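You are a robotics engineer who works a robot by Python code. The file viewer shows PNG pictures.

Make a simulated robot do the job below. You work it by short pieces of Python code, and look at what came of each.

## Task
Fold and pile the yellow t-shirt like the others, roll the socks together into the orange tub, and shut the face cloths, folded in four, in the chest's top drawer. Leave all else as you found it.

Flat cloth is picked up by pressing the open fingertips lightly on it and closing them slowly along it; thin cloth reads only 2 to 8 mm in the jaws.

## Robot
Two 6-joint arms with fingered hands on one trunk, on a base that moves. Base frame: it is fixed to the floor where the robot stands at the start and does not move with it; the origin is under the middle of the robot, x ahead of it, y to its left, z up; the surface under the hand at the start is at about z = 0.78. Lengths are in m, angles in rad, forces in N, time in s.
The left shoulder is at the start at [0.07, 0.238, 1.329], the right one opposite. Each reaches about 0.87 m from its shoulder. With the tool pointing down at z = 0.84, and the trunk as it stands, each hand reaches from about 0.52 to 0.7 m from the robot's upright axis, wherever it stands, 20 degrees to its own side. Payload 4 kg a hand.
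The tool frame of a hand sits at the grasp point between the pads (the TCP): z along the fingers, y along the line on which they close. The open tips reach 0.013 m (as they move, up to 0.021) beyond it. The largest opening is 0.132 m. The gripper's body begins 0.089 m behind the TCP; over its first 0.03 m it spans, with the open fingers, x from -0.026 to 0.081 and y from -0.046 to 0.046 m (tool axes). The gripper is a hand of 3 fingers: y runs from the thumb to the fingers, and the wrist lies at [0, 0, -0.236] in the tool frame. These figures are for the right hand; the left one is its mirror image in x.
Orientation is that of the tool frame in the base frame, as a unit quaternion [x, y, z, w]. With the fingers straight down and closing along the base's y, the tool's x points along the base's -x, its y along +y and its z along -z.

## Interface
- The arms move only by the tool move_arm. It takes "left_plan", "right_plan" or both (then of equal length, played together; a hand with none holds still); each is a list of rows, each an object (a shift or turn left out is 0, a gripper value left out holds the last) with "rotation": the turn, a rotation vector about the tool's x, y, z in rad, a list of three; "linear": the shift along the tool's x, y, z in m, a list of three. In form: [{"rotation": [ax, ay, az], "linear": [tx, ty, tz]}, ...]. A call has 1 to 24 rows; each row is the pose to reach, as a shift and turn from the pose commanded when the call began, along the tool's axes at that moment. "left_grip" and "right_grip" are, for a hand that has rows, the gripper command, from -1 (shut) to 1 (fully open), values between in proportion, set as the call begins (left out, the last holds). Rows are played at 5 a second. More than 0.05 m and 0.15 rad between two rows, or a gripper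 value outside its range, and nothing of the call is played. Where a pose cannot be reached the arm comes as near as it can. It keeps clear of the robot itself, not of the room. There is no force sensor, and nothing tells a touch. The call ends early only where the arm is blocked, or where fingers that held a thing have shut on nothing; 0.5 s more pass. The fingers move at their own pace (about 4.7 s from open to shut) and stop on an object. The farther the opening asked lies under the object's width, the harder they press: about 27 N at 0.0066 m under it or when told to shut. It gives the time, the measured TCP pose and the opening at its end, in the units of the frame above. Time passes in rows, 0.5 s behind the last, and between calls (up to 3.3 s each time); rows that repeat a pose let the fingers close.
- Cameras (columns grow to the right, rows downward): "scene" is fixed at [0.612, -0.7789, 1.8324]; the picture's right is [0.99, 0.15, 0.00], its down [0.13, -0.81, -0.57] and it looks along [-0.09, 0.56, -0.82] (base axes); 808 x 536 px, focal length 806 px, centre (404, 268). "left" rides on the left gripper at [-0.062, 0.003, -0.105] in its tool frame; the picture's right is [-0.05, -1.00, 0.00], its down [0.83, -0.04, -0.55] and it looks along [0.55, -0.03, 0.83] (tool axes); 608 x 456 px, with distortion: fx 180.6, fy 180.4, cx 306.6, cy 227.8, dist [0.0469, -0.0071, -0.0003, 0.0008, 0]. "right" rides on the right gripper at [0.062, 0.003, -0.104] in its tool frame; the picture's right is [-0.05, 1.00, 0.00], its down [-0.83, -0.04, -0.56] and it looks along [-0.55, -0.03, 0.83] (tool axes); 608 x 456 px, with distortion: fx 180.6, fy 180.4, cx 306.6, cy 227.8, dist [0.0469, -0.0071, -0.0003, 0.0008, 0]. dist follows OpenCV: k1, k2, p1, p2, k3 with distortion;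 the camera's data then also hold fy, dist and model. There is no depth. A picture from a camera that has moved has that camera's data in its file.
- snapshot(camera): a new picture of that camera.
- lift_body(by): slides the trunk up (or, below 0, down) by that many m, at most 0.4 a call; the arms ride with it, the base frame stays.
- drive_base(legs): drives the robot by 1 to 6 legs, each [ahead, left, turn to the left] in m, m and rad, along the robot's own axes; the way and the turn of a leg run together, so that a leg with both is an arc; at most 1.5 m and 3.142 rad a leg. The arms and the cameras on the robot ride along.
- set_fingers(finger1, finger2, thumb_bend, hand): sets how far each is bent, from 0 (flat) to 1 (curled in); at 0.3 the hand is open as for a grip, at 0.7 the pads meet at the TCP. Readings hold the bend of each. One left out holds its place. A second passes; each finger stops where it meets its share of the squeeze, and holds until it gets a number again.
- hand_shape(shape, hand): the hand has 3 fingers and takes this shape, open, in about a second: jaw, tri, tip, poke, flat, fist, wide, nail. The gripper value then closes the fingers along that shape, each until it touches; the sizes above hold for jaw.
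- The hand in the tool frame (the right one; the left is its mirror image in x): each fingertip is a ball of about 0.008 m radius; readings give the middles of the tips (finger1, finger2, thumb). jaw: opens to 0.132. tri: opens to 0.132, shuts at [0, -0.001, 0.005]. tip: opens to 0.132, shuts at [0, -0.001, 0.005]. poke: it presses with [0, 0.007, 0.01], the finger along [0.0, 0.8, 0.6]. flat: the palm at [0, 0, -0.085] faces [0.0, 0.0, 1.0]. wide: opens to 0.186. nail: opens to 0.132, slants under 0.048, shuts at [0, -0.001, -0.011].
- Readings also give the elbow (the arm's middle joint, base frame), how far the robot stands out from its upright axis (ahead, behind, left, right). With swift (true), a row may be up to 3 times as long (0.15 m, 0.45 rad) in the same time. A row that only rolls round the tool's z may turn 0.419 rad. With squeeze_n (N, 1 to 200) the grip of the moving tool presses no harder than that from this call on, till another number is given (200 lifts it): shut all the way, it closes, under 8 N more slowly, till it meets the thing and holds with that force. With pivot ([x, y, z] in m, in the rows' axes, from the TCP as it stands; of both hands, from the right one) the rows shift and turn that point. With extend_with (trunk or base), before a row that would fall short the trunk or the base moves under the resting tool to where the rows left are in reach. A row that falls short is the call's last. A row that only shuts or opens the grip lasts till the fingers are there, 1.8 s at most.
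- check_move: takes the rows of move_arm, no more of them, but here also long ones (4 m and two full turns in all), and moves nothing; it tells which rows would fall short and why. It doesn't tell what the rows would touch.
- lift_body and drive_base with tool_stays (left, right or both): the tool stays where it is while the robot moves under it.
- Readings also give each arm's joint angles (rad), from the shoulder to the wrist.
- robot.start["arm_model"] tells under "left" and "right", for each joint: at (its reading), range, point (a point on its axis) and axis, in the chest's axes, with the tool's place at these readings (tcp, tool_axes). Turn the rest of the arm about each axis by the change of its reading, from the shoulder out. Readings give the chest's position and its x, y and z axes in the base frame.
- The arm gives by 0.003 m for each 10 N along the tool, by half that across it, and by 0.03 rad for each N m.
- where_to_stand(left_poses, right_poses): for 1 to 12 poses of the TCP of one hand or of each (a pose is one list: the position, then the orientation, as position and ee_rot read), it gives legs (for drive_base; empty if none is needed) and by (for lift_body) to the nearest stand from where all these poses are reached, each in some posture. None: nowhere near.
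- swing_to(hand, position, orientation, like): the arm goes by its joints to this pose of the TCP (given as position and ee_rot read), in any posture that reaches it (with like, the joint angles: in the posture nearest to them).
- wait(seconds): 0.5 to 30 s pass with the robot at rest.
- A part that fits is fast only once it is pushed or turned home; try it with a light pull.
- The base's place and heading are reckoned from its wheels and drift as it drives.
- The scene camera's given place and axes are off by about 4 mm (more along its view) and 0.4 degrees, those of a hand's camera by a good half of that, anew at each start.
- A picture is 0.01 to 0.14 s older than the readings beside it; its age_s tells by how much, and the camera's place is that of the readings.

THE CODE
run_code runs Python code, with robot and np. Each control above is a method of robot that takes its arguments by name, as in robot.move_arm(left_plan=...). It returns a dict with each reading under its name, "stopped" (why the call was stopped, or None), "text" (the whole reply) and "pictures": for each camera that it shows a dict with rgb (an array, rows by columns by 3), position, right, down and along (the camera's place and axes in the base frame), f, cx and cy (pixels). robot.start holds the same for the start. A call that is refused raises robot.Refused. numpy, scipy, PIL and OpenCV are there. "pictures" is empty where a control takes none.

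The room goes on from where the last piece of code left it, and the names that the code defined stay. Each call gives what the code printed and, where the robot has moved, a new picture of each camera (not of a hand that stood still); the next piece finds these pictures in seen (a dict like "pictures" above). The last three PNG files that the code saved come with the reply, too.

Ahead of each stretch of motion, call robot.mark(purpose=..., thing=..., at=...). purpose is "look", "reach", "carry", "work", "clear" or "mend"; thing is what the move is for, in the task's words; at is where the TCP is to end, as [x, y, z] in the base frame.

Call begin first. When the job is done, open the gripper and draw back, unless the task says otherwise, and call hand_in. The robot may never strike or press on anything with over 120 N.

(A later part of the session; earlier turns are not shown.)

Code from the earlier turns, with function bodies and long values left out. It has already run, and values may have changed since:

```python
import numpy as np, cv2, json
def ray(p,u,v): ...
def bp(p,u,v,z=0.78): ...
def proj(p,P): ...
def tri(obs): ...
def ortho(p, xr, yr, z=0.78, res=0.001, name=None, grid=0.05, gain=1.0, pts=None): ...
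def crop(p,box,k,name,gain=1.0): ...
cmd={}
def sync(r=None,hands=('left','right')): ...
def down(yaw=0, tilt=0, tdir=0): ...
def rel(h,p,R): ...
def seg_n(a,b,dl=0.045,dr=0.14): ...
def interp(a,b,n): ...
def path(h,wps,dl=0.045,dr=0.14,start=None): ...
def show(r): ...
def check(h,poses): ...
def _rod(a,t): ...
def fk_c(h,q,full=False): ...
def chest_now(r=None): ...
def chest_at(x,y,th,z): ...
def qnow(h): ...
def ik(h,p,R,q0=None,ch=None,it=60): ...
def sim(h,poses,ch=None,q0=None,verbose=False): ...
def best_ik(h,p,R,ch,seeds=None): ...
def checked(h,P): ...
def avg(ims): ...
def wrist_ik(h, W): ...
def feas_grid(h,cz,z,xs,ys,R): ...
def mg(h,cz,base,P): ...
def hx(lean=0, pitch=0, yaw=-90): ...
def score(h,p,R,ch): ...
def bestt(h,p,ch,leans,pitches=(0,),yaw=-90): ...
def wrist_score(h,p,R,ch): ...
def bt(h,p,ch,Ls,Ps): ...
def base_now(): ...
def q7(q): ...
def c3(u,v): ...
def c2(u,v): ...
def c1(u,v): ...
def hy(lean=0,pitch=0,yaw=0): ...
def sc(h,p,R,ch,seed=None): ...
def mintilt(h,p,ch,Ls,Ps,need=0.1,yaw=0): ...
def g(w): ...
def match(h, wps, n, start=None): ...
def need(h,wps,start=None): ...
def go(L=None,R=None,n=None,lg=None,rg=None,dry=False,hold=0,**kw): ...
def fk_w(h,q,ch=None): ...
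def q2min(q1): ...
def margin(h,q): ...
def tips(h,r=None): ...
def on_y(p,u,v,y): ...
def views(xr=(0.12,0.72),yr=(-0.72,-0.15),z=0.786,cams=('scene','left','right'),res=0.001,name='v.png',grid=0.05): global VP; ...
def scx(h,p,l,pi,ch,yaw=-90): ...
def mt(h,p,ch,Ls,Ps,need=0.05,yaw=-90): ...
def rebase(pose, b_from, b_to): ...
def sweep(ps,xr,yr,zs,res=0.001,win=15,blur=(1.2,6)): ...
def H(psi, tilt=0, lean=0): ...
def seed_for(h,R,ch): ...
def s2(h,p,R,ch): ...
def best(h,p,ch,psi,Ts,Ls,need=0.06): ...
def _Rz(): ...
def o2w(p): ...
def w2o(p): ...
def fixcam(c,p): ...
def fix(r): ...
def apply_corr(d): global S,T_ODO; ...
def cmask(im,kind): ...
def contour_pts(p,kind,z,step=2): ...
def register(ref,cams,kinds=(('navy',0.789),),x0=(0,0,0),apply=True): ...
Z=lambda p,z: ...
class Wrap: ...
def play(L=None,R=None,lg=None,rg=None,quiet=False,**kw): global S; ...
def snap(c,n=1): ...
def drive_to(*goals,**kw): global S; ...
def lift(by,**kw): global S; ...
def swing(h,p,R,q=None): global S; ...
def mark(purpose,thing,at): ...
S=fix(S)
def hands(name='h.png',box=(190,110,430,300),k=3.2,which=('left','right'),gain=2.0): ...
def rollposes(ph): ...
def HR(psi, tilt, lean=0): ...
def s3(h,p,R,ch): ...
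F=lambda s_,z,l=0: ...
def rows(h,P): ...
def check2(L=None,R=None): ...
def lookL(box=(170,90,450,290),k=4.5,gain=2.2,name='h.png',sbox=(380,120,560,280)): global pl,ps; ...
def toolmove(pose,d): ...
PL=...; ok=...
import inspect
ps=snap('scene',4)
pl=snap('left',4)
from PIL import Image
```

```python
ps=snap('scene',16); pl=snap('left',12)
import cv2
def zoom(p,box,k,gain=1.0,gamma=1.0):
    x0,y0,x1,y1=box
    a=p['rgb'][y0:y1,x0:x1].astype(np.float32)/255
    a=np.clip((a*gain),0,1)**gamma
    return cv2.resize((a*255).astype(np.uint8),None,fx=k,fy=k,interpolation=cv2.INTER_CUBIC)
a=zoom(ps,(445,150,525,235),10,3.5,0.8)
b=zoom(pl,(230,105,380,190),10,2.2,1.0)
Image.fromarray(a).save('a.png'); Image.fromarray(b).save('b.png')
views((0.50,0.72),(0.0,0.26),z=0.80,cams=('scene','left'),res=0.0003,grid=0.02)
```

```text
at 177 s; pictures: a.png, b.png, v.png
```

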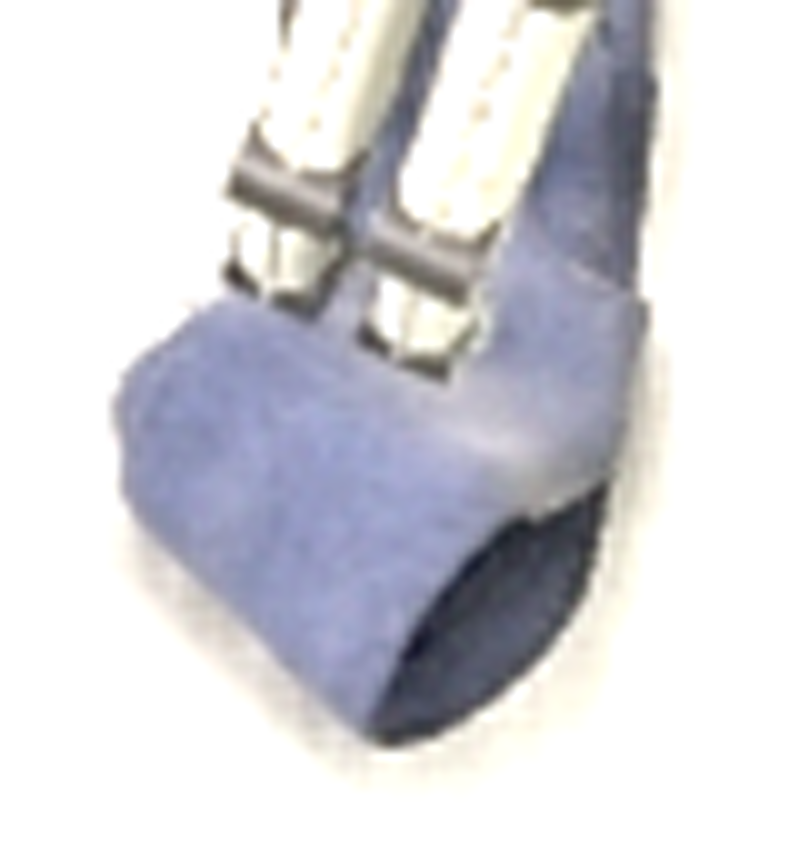

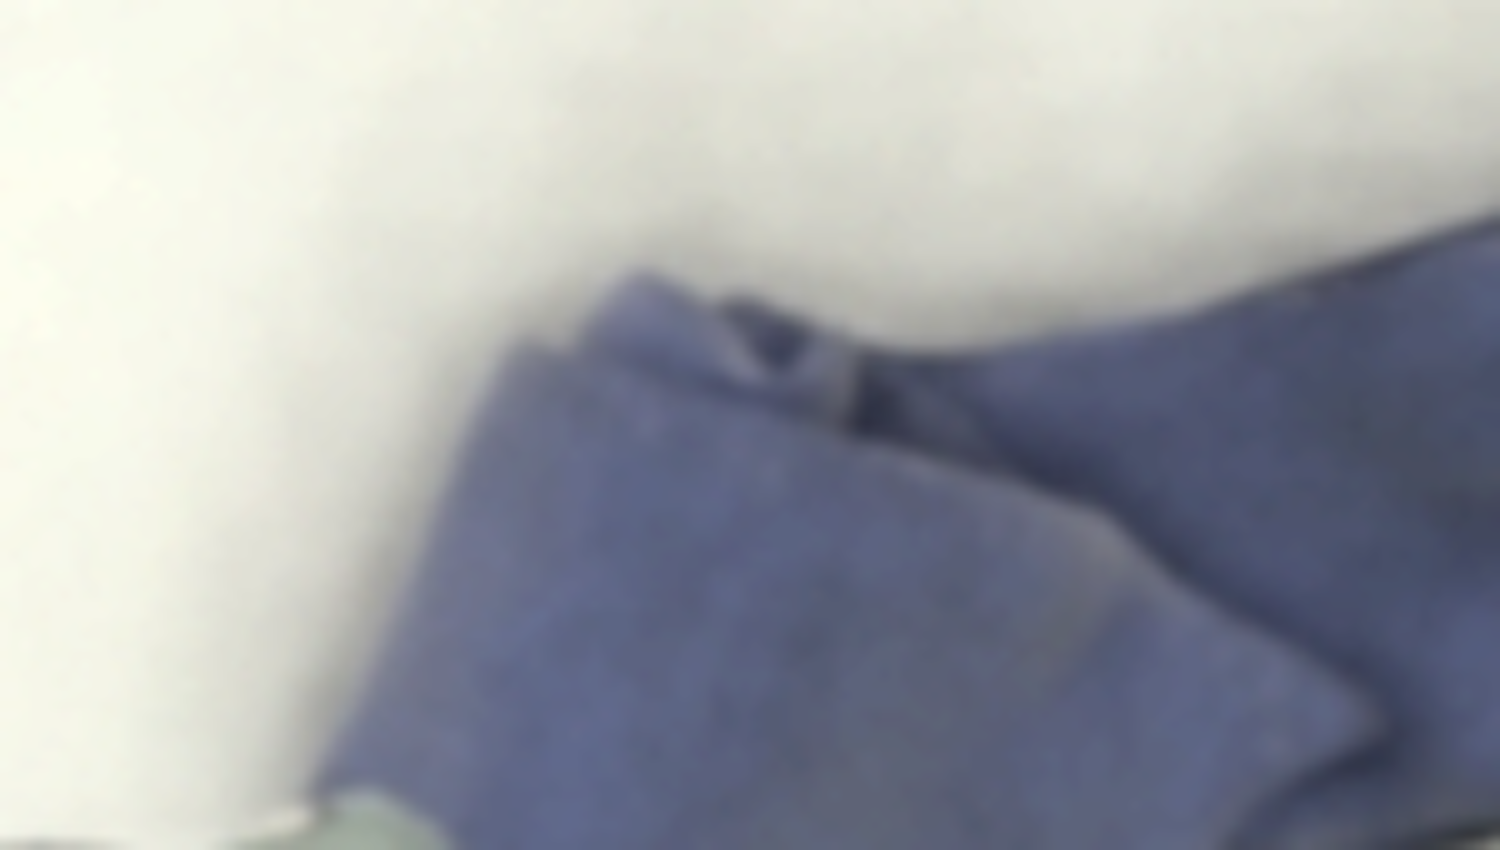

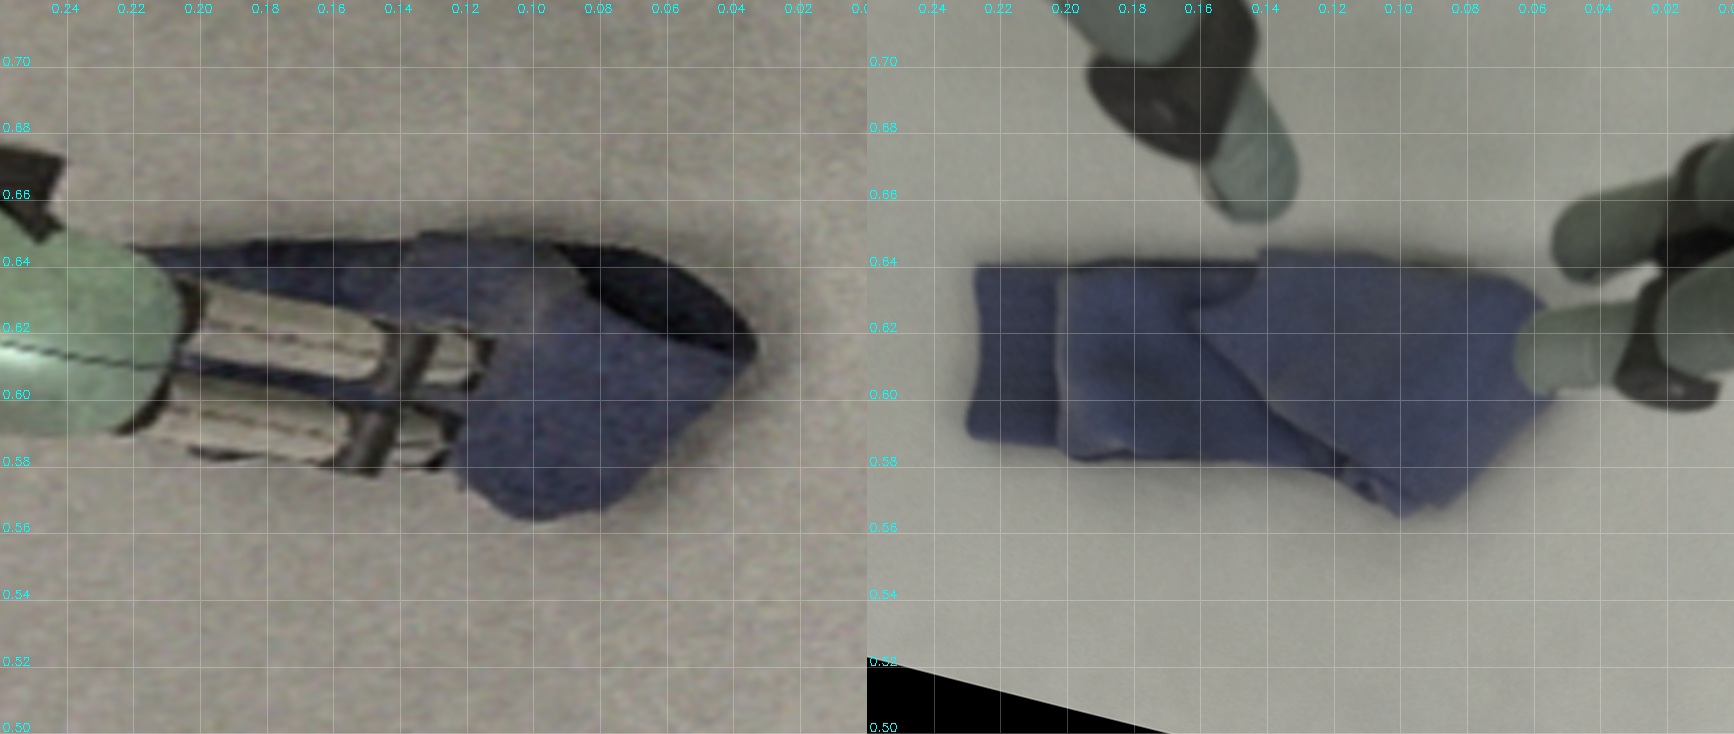

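```python
import time
poses=[((0.607,0.105,0.805),HR(62,15,0)),((0.605,0.09,0.85),HR(75,0,0)),((0.612,0.14,0.81),HR(88,-30,0)),
       ((0.612,0.085,0.805),HR(88,40,0)),((0.612,0.14,0.86),HR(90,0,0)),((0.612,0.215,0.815),HR(90,-45,0)),((0.612,0.19,0.80),HR(90,0,0)),((0.612,0.19,0.90),HR(90,0,0))]
res=[]
t0=time.time()
for x in (0.06,0.10,0.125):
  for y in (-0.2,-0.15,-0.10,-0.05):
    for th in (-35,-25,-15,-5):
      for z in (1.30,1.35):
        ch=chest_at(x,y,np.radians(th),z)
        v=[]
        for p,R in poses:
            s=s3('left',np.array(p),R,ch); v.append(s)
            if s<0: break
        res.append((min(v),x,y,th,z,np.round(v,2)))
res.sort(key=lambda r:-r[0])
for r in res[:15]: print(r)
print(time.time()-t0)
```

```text
(0.21, 0.06, -0.1, -25, 1.35, array([0.41, 0.33, 0.52, 0.21, 0.42, 0.27, 0.62, 0.33]))
(0.21, 0.1, -0.2, -15, 1.3, array([0.33, 0.25, 0.49, 0.22, 0.36, 0.22, 0.54, 0.21]))
(0.12, 0.125, -0.2, -15, 1.35, array([0.46, 0.37, 0.5 , 0.21, 0.47, 0.12, 0.62, 0.27]))
(0.11, 0.06, -0.15, -15, 1.3, array([0.29, 0.14, 0.51, 0.11, 0.2 , 0.23, 0.4 , 0.22]))
(0.1, 0.06, -0.05, -25, 1.3, array([0.22, 0.13, 0.53, 0.1 , 0.21, 0.41, 0.44, 0.34]))
(0.1, 0.06, -0.05, -25, 1.35, array([0.37, 0.25, 0.56, 0.1 , 0.31, 0.37, 0.52, 0.38]))
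(0.1, 0.1, -0.15, -15, 1.35, array([0.42, 0.26, 0.51, 0.1 , 0.32, 0.22, 0.53, 0.37]))
(0.09, 0.1, -0.15, -15, 1.3, array([0.27, 0.14, 0.57, 0.09, 0.23, 0.36, 0.44, 0.33]))
(0.09, 0.1, -0.1, -25, 1.35, array([0.39, 0.35, 0.5 , 0.18, 0.48, 0.38, 0.59, 0.09]))
(0.08, 0.125, -0.15, -15, 1.35, array([0.41, 0.27, 0.56, 0.08, 0.34, 0.3 , 0.55, 0.44]))
(0.07, 0.06, -0.1, -25, 1.3, array([0.27, 0.23, 0.41, 0.13, 0.37, 0.38, 0.51, 0.07]))
(0.07, 0.1, -0.05, -25, 1.35, array([0.35, 0.24, 0.61, 0.07, 0.33, 0.46, 0.55, 0.43]))
(0.07, 0.125, -0.15, -15, 1.3, array([0.26, 0.15, 0.51, 0.07, 0.26, 0.42, 0.48, 0.28]))
(0.06, 0.06, -0.15, -25, 1.35, array([0.48, 0.44, 0.47, 0.27, 0.48, 0.06, 0.53, 0.1 ]))
(0.06, 0.1, -0.05, -25, 1.3, array([0.2 , 0.12, 0.44, 0.06, 0.24, 0.3 , 0.49, 0.19]))
1.5147655010223389
at 177 s; pictures: none, as the robot has not moved
```

```python
ch=chest_at(0.06,-0.10,np.radians(-25),1.35)
print(s3('left',np.array([0.616,0.09,0.88]),HR(72,5,-7),ch))
for f in (0.25,0.5,0.75):
    b=np.array([0.0316,0.0353,-50.8])*(1-f)+np.array([0.06,-0.10,-25])*f
    print(f,s3('left',np.array([0.616,0.09,0.88]),HR(72,5,-7),chest_at(b[0],b[1],np.radians(b[2]),1.35)))
import dis
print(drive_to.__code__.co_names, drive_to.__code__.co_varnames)
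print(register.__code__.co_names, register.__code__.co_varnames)
```

```text
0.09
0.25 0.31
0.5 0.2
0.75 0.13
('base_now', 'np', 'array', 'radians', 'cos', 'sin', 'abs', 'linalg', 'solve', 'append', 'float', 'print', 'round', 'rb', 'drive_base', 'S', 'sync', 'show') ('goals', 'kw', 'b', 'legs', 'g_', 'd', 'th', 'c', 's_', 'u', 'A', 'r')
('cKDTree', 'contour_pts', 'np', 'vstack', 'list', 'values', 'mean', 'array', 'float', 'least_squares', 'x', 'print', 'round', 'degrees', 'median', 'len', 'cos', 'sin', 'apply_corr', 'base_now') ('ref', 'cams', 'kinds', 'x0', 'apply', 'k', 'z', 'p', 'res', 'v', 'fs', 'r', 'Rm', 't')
at 177 s; pictures: none, as the robot has not moved
```

```python
ref_scene=ps
mark('reach','socks',[0.616,0.09,0.88])
drive_to((0.06,-0.10,-25),tool_stays='left')
ps=snap('scene',8); pl=snap('left',8)
views((0.50,0.72),(0.0,0.26),z=0.80,cams=('scene','left'),res=0.0003,grid=0.02)
```

```text
legs [[ 0.106 -0.09   0.45 ]]
t 181.4 stopped None base [ 0.0609 -0.1026 -0.4446] chest z 1.3496
  left [0.6165 0.0883 0.8794] err [0. 0. 0.] ang 0.000 w 0.0459 q [0.127, 0.497, 0.0, 1.667, 0.438, -1.911, -1.426]
  right [ 0.4215 -0.4622  0.9777] err [0. 0. 0.] ang 0.000 w 0.0466 q [0.169, 0.265, 0.0, 1.909, 0.862, -1.785, -0.614]
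at 181 s; pictures: scene, right, v.png
```

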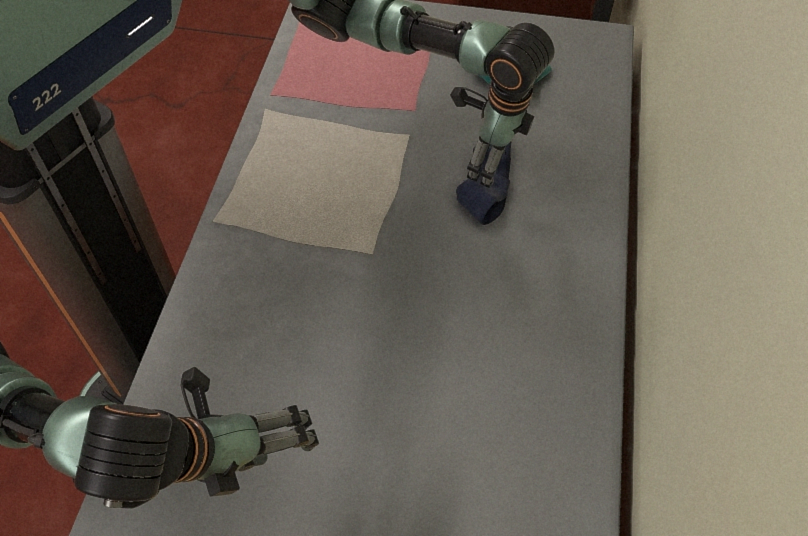

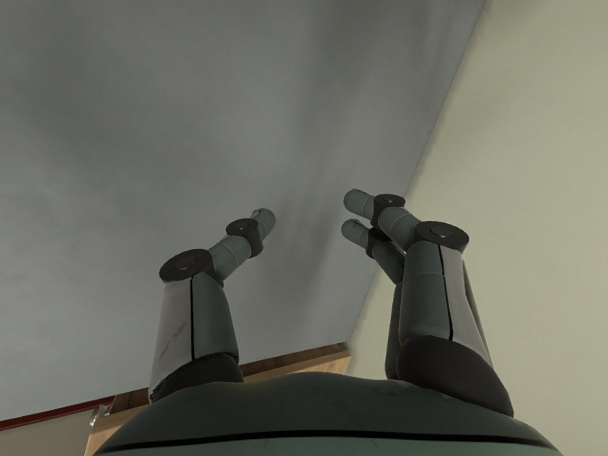

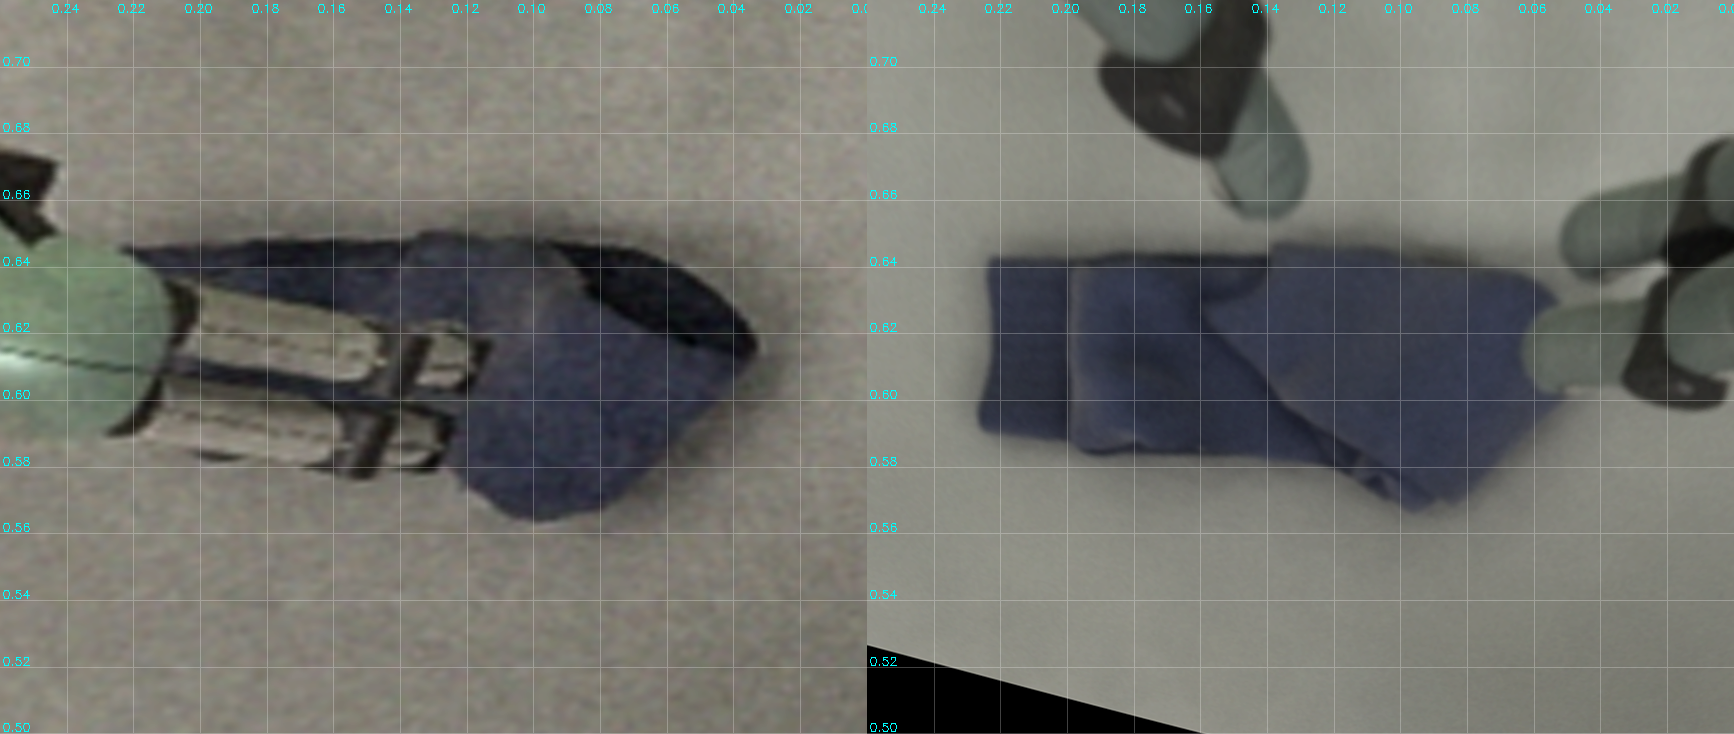

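```python
apply_corr([-0.002,0.0035,0.0])
sync(); print(cmd['left'][0], S['left'].keys() if 'left' in S else S.keys())
dd=np.array([np.cos(np.radians(62)),np.sin(np.radians(62)),0])
E=np.array([0.590,0.058,0])
p0=E+0.027*dd+[0,0,0.809]
mark('reach','socks',p0)
go(L=[(p0+[0.002,0.002,0.03],HR(64,2,-2)),(p0,HR(62,0,0))],n=6,lg=g(0.068))
print(tips('left'))
lookL(box=(150,80,470,320),k=3.8)
```

```text
[0.6145 0.0918 0.8794] dict_keys(['stopped', 'text', 'time_s', 'left_position', 'left_ee_rot', 'left_grip_width', 'left_shape', 'left_bend', 'left_fingertips', 'left_joint angles', 'left_elbow', 'right_position', 'right_ee_rot', 'right_grip_width', 'right_shape', 'right_bend', 'right_fingertips', 'right_joint angles', 'right_elbow', 'trunk travel left (down, up)', 'robot x, y, heading', 'stands out', 'chest position', 'chest axes', 'pictures', 'raw'])
t 183.1 stopped None base [ 0.0588 -0.099  -0.4446] chest z 1.3496
  left [0.6019 0.0822 0.809 ] err [-0.0008  0.0004  0.    ] ang 0.004 w 0.0673 q [-0.01, 0.476, 0.0, 1.613, 0.473, -1.595, -1.599]
  right [ 0.419  -0.4584  0.9781] err [-0.0005  0.0003  0.0004] ang 0.000 w 0.0466 q [0.171, 0.265, 0.0, 1.908, 0.862, -1.785, -0.614]
  wall 6.3
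[[0.5719 0.0517 0.8039]
 [0.5928 0.0389 0.8035]
 [0.6223 0.1204 0.8045]]
at 183 s; pictures: scene, left, h.png
```

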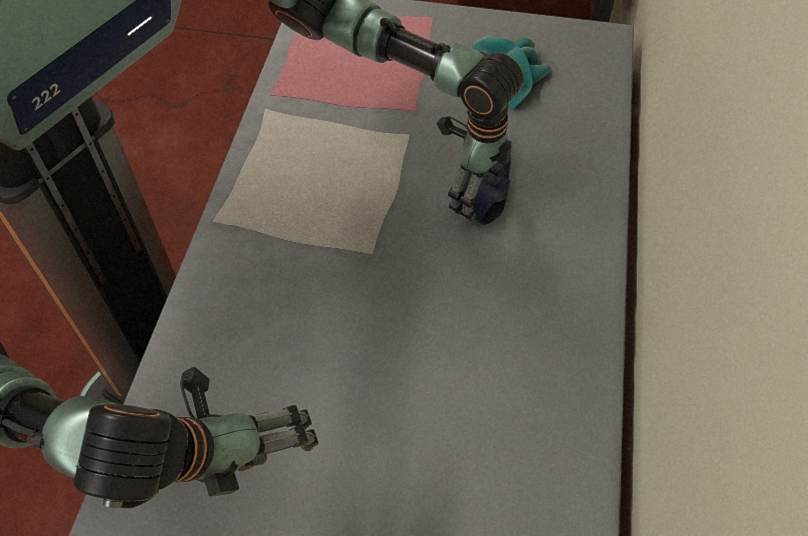

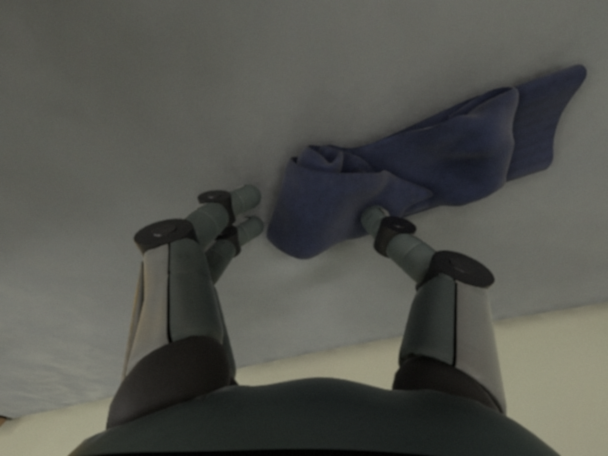

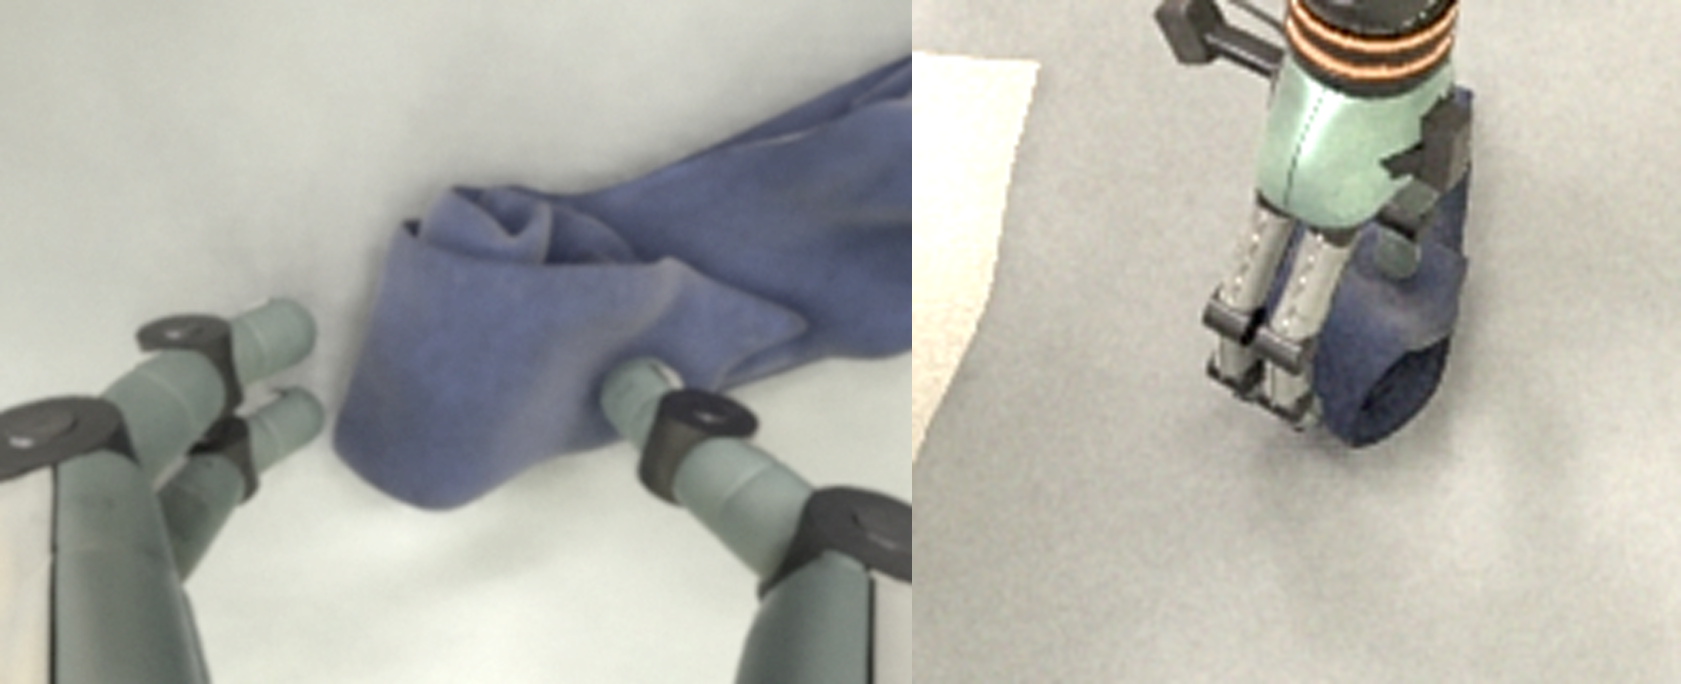

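```python
p1=p0+0.011*dd+[0,0,0.002]
mark('work','socks',p1)
go(L=[(p1,HR(62,-12,0))],n=10,lg=-1,hold=2,squeeze_n=15)
print(tips('left'))
lookL(box=(170,90,470,310),k=4,name='h1.png')
p2=np.array([0.606,0.100,0.845])
mark('work','socks',p2)
go(L=[(p2,HR(80,-5,0))],n=4)
lookL(box=(170,90,470,310),k=4)
```

```text
t 186.1 stopped None base [ 0.0588 -0.099  -0.4446] chest z 1.3496
  left [0.6075 0.0917 0.8111] err [-0.0003  0.0001  0.0001] ang 0.002 w 0.0 q [0.014, 0.606, 0.0, 1.482, 0.815, -1.529, -1.679]
  right [ 0.419  -0.4585  0.978 ] err [-0.0005  0.0002  0.0003] ang 0.000 w 0.0466 q [0.171, 0.265, 0.0, 1.908, 0.862, -1.785, -0.614]
  wall 43.4
[[0.5934 0.0909 0.8062]
 [0.6139 0.0779 0.8056]
 [0.6137 0.1038 0.8015]]
t 188.2 stopped None base [ 0.0588 -0.099  -0.4446] chest z 1.3496
  left [0.6051 0.1006 0.8454] err [-0.0009  0.0006  0.0004] ang 0.002 w 0.0 q [-0.056, 0.658, 0.0, 1.682, 0.738, -1.573, -1.234]
  right [ 0.4191 -0.4583  0.978 ] err [-0.0004  0.0004  0.0003] ang 0.000 w 0.0466 q [0.171, 0.265, 0.0, 1.908, 0.862, -1.785, -0.614]
  wall 26.9
at 188 s; pictures: scene, left, h1.png, h.png
```

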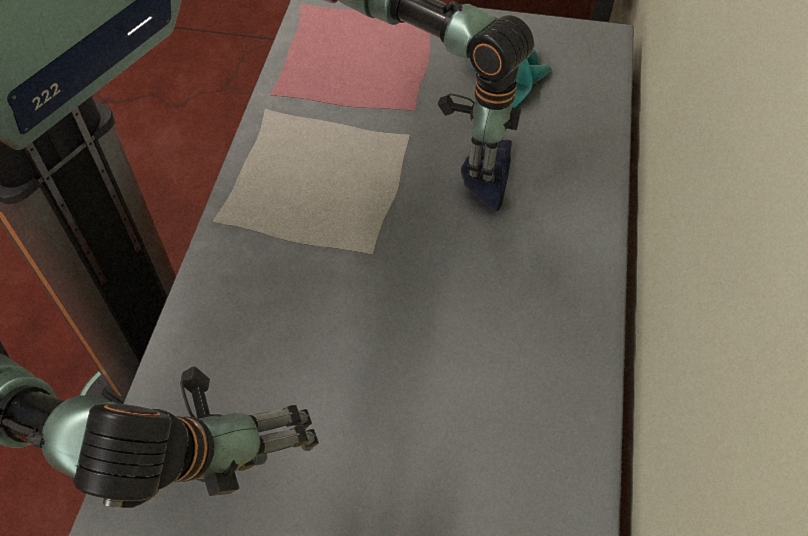

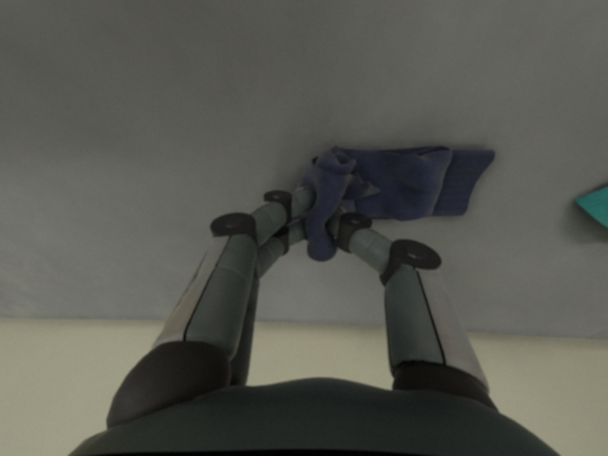

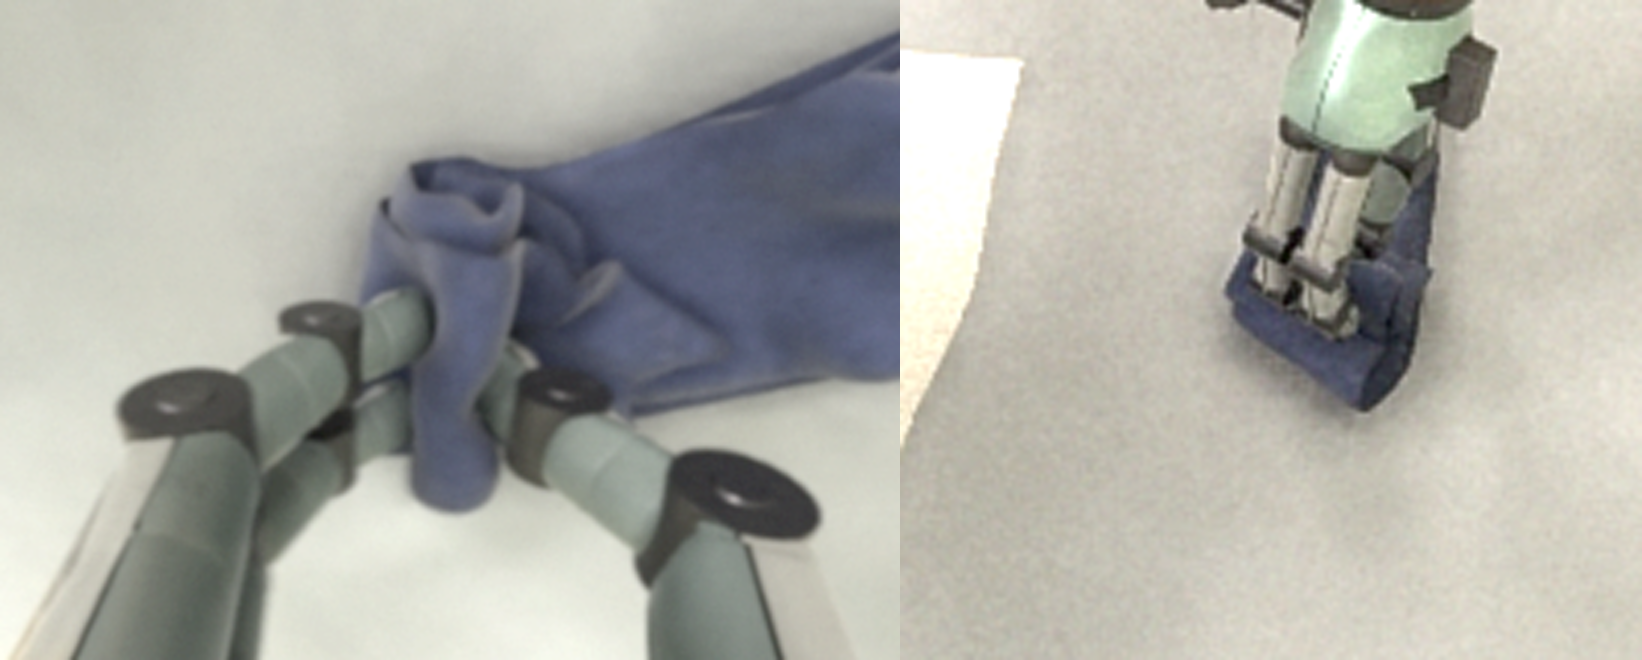

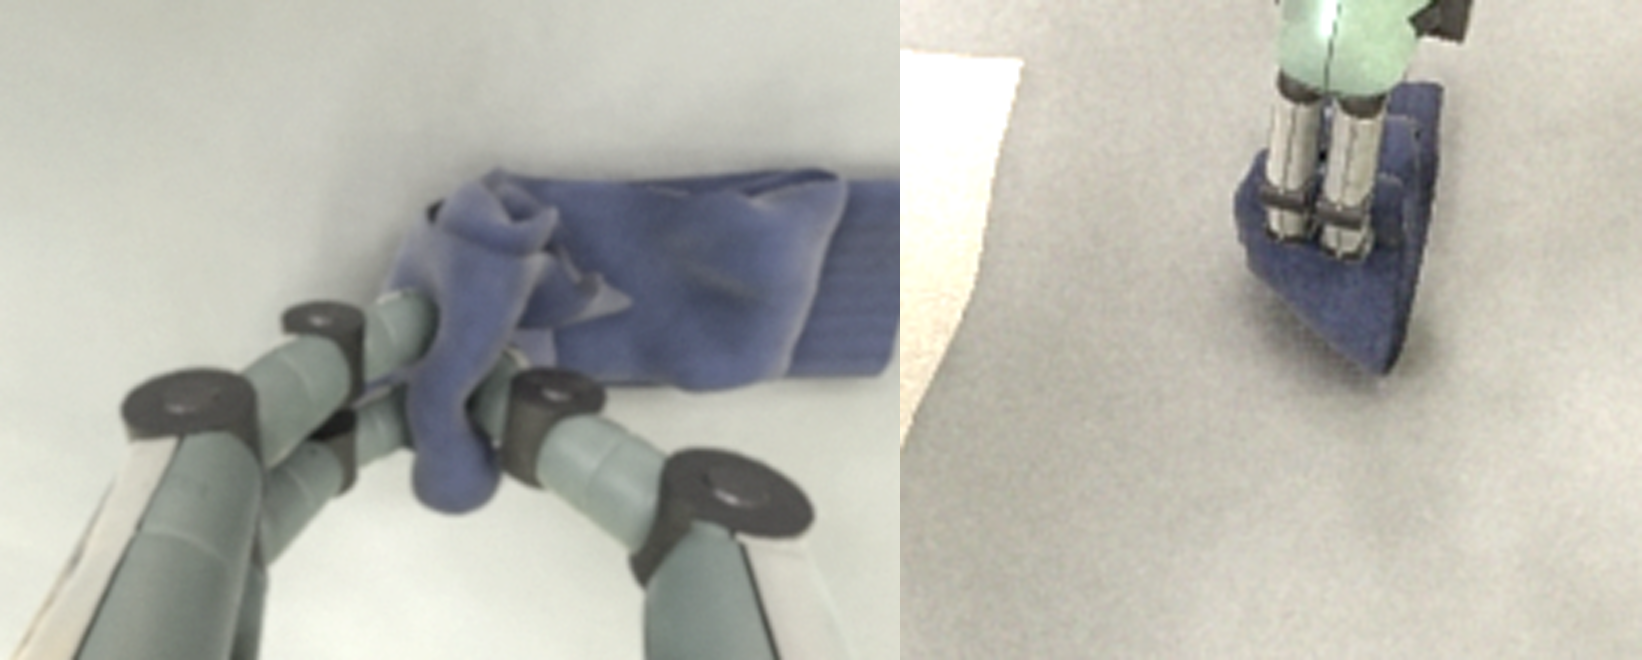

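```python
print(tips('left'))
for nm,(u,v) in dict(toe=(630,302),notch=(555,362),Btoe=(598,282),Bcuff=(843,180),Bcuff2=(790,375),inner=(500,172)).items():
    print(nm,[np.round(bp(pl,170+u/4,90+v/4,z),3).tolist() for z in (0.79,0.80,0.81,0.82)])
views((0.52,0.70),(0.03,0.25),z=0.79,cams=('scene','left'),res=0.0003,grid=0.02)
```

```text
[[0.5916 0.0964 0.8393]
 [0.6155 0.0924 0.8401]
 [0.6074 0.1142 0.8391]]
toe [[0.587, 0.116, 0.79], [0.584, 0.117, 0.8], [0.582, 0.117, 0.81], [0.579, 0.117, 0.82]]
notch [[0.598, 0.099, 0.79], [0.595, 0.1, 0.8], [0.591, 0.101, 0.81], [0.588, 0.103, 0.82]]
Btoe [[0.582, 0.11, 0.79], [0.58, 0.111, 0.8], [0.577, 0.111, 0.81], [0.575, 0.111, 0.82]]
Bcuff [[0.569, 0.157, 0.79], [0.567, 0.155, 0.8], [0.566, 0.152, 0.81], [0.564, 0.15, 0.82]]
Bcuff2 [[0.606, 0.15, 0.79], [0.602, 0.148, 0.8], [0.598, 0.146, 0.81], [0.595, 0.144, 0.82]]
inner [[0.56, 0.093, 0.79], [0.559, 0.094, 0.8], [0.558, 0.096, 0.81], [0.557, 0.097, 0.82]]
at 188 s; pictures: v.png
```

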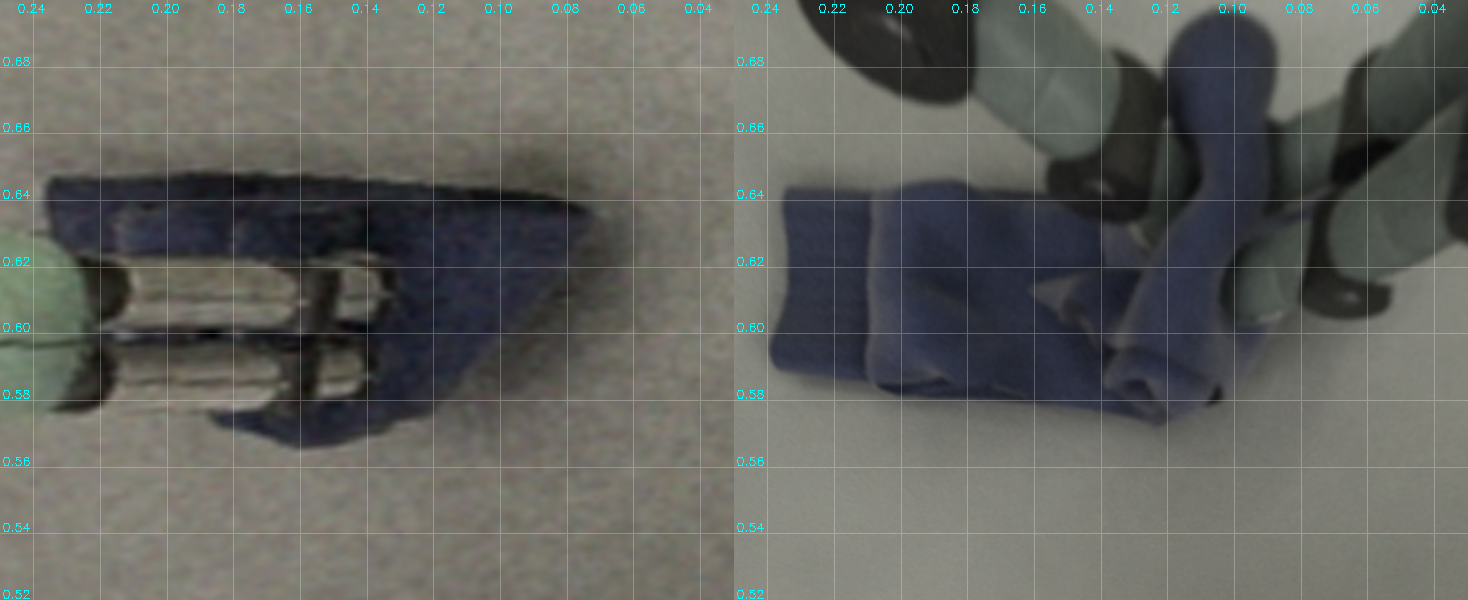

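```python
p3=np.array([0.607,0.106,0.864])
mark('work','socks',[0.612,0.145,0.812])
go(L=[(p3,HR(85,-48,0))],n=6)
lookL(box=(170,90,470,310),k=4)
print(tips('left'))
```

```text
t 189.9 stopped None base [ 0.0588 -0.099  -0.4446] chest z 1.3496
  left [0.6073 0.1069 0.8639] err [ 0.0003  0.0009 -0.0001] ang 0.005 w 0.0 q [-0.143, 0.881, 0.0, 1.255, 1.829, -1.278, -1.765]
  right [ 0.4193 -0.4582  0.978 ] err [-0.0002  0.0005  0.0003] ang 0.002 w 0.0466 q [0.171, 0.265, 0.0, 1.906, 0.862, -1.785, -0.614]
  wall 30.9
[[0.594  0.0992 0.8639]
 [0.6182 0.0977 0.8643]
 [0.6074 0.1131 0.8501]]
at 191 s; pictures: scene, left, h.png
```

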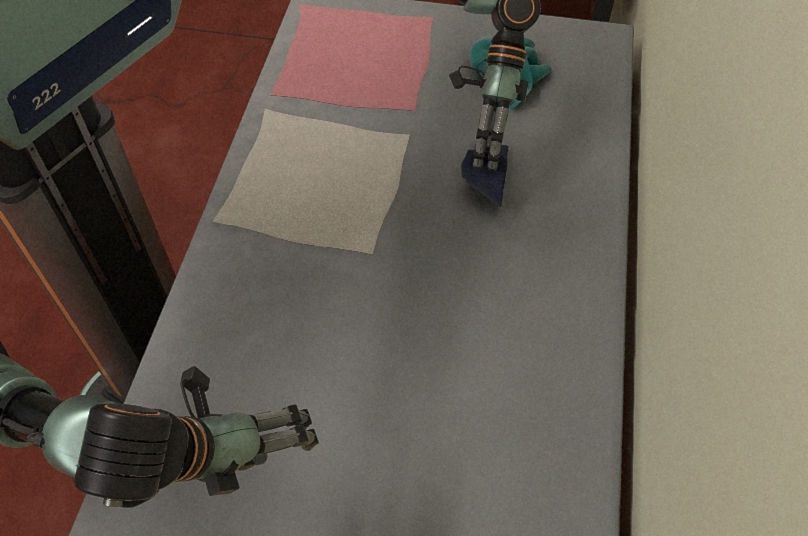

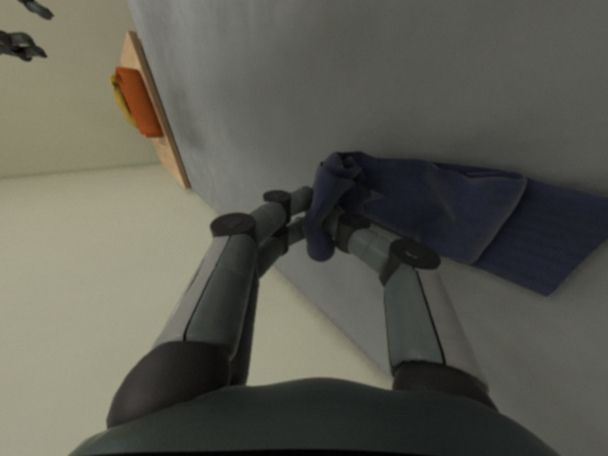

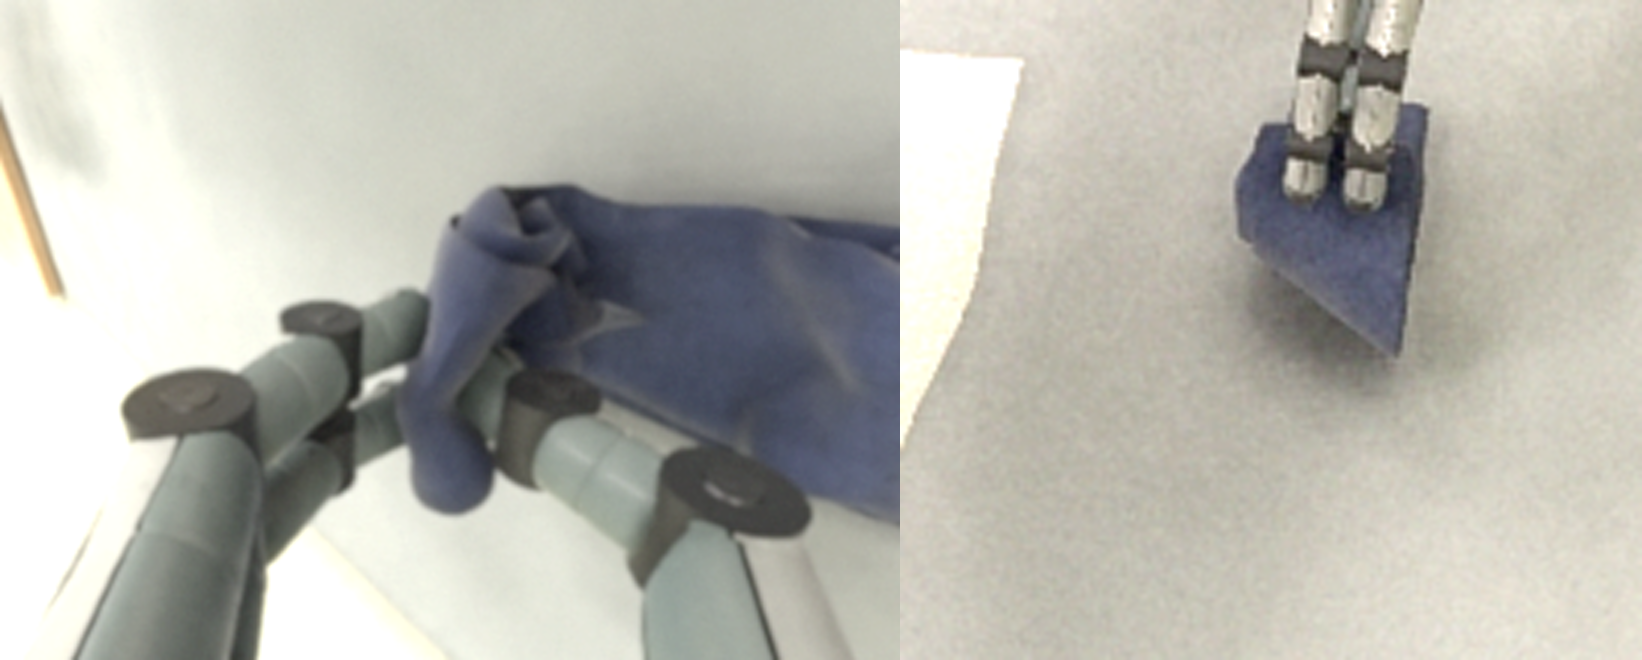

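```python
for nm,(u,v) in dict(toe=(645,320),notch=(582,368),Btoe=(600,303)).items():
    print(nm,[np.round(bp(pl,170+u/3,90+v/3,z),3).tolist() for z in (0.79,0.80,0.81,0.82)])
for nm,(u,v) in dict(Bc1=(527,179),Bc2=(474,264),Ac2=(548,295)).items():
    print(nm,[np.round(bp(pl,u,v,z),3).tolist() for z in (0.785,0.795)])
print(pl['position'])
pl=snap('left',8)
Image.fromarray(zoom(pl,(290,130,450,270),8,2.6,0.9)).save('b.png')
views((0.52,0.70),(0.03,0.25),z=0.79,cams=('scene','left'),res=0.0003,grid=0.02)
```

```text
toe [[0.606, 0.124, 0.79], [0.603, 0.128, 0.8], [0.599, 0.133, 0.81], [0.595, 0.137, 0.82]]
notch [[0.627, 0.107, 0.79], [0.622, 0.113, 0.8], [0.617, 0.118, 0.81], [0.612, 0.124, 0.82]]
Btoe [[0.605, 0.109, 0.79], [0.601, 0.115, 0.8], [0.598, 0.12, 0.81], [0.594, 0.126, 0.82]]
Bc1 [[0.58, 0.191, 0.785], [0.579, 0.191, 0.795]]
Bc2 [[0.638, 0.191, 0.785], [0.633, 0.191, 0.795]]
Ac2 [[0.64, 0.223, 0.785], [0.634, 0.221, 0.795]]
[0.5527 0.1881 0.9357]
at 195 s; pictures: b.png, v.png
```

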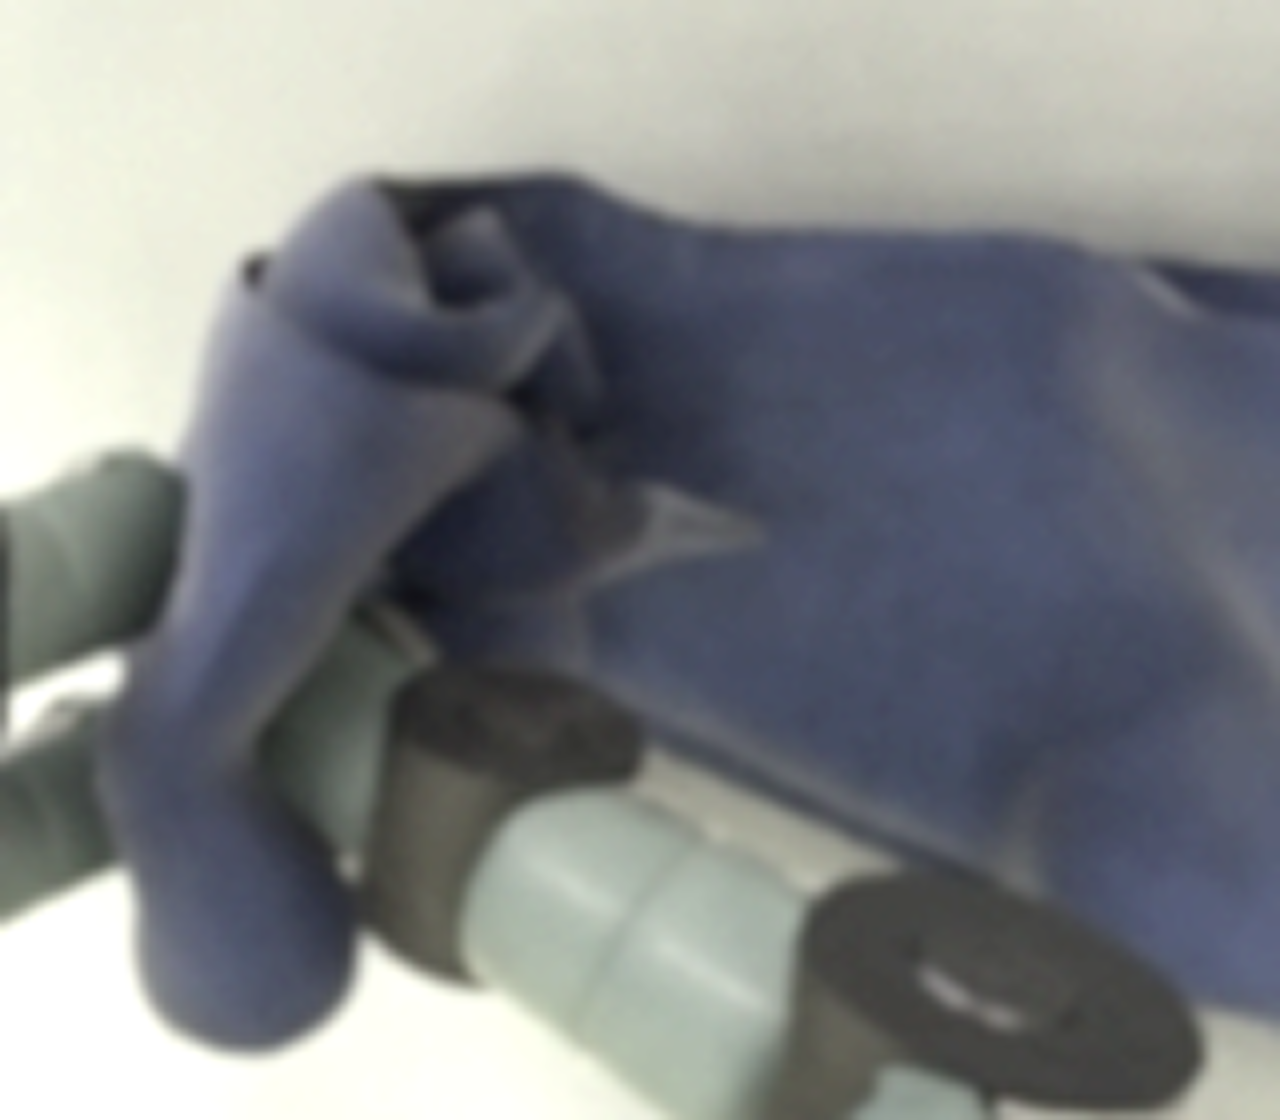

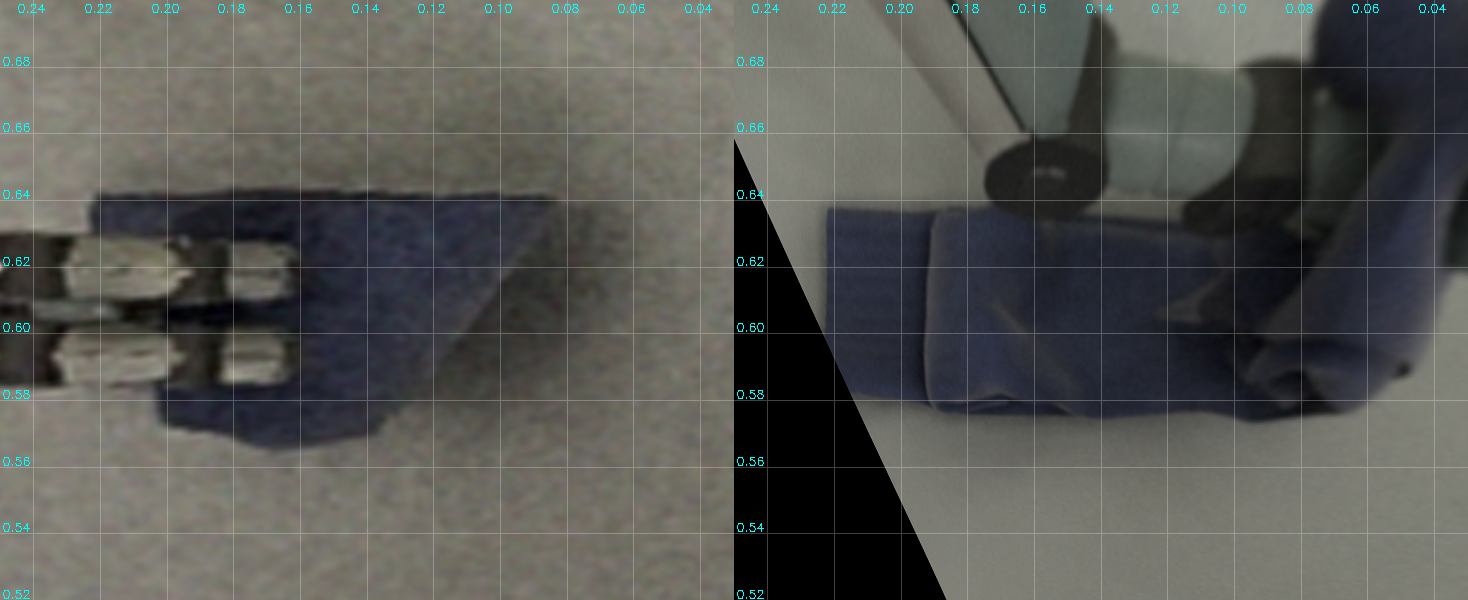

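```python
go(L=[(np.array([0.608,0.132,0.856]),HR(87,-54,0)),(np.array([0.609,0.156,0.838]),HR(89,-55,0))],n=5)
lookL(box=(170,90,470,310),k=4)
pl=snap('left',4)
Image.fromarray(zoom(pl,(260,120,440,270),7,2.6,0.9)).save('b.png')
print(tips('left'))
```

```text
t 196.0 stopped None base [ 0.0588 -0.099  -0.4446] chest z 1.3496
  left [0.609  0.1566 0.8379] err [ 0.      0.0006 -0.0001] ang 0.001 w 0.0 q [-0.058, 0.838, 0.0, 0.902, 1.96, -1.393, -2.032]
  right [ 0.4193 -0.4581  0.978 ] err [-0.0002  0.0006  0.0003] ang 0.002 w 0.0466 q [0.171, 0.265, 0.0, 1.908, 0.862, -1.785, -0.614]
  wall 27.8
[[0.5962 0.148  0.8389]
 [0.6205 0.1483 0.8393]
 [0.6093 0.1599 0.8246]]
at 198 s; pictures: scene, left, h.png, b.png
```

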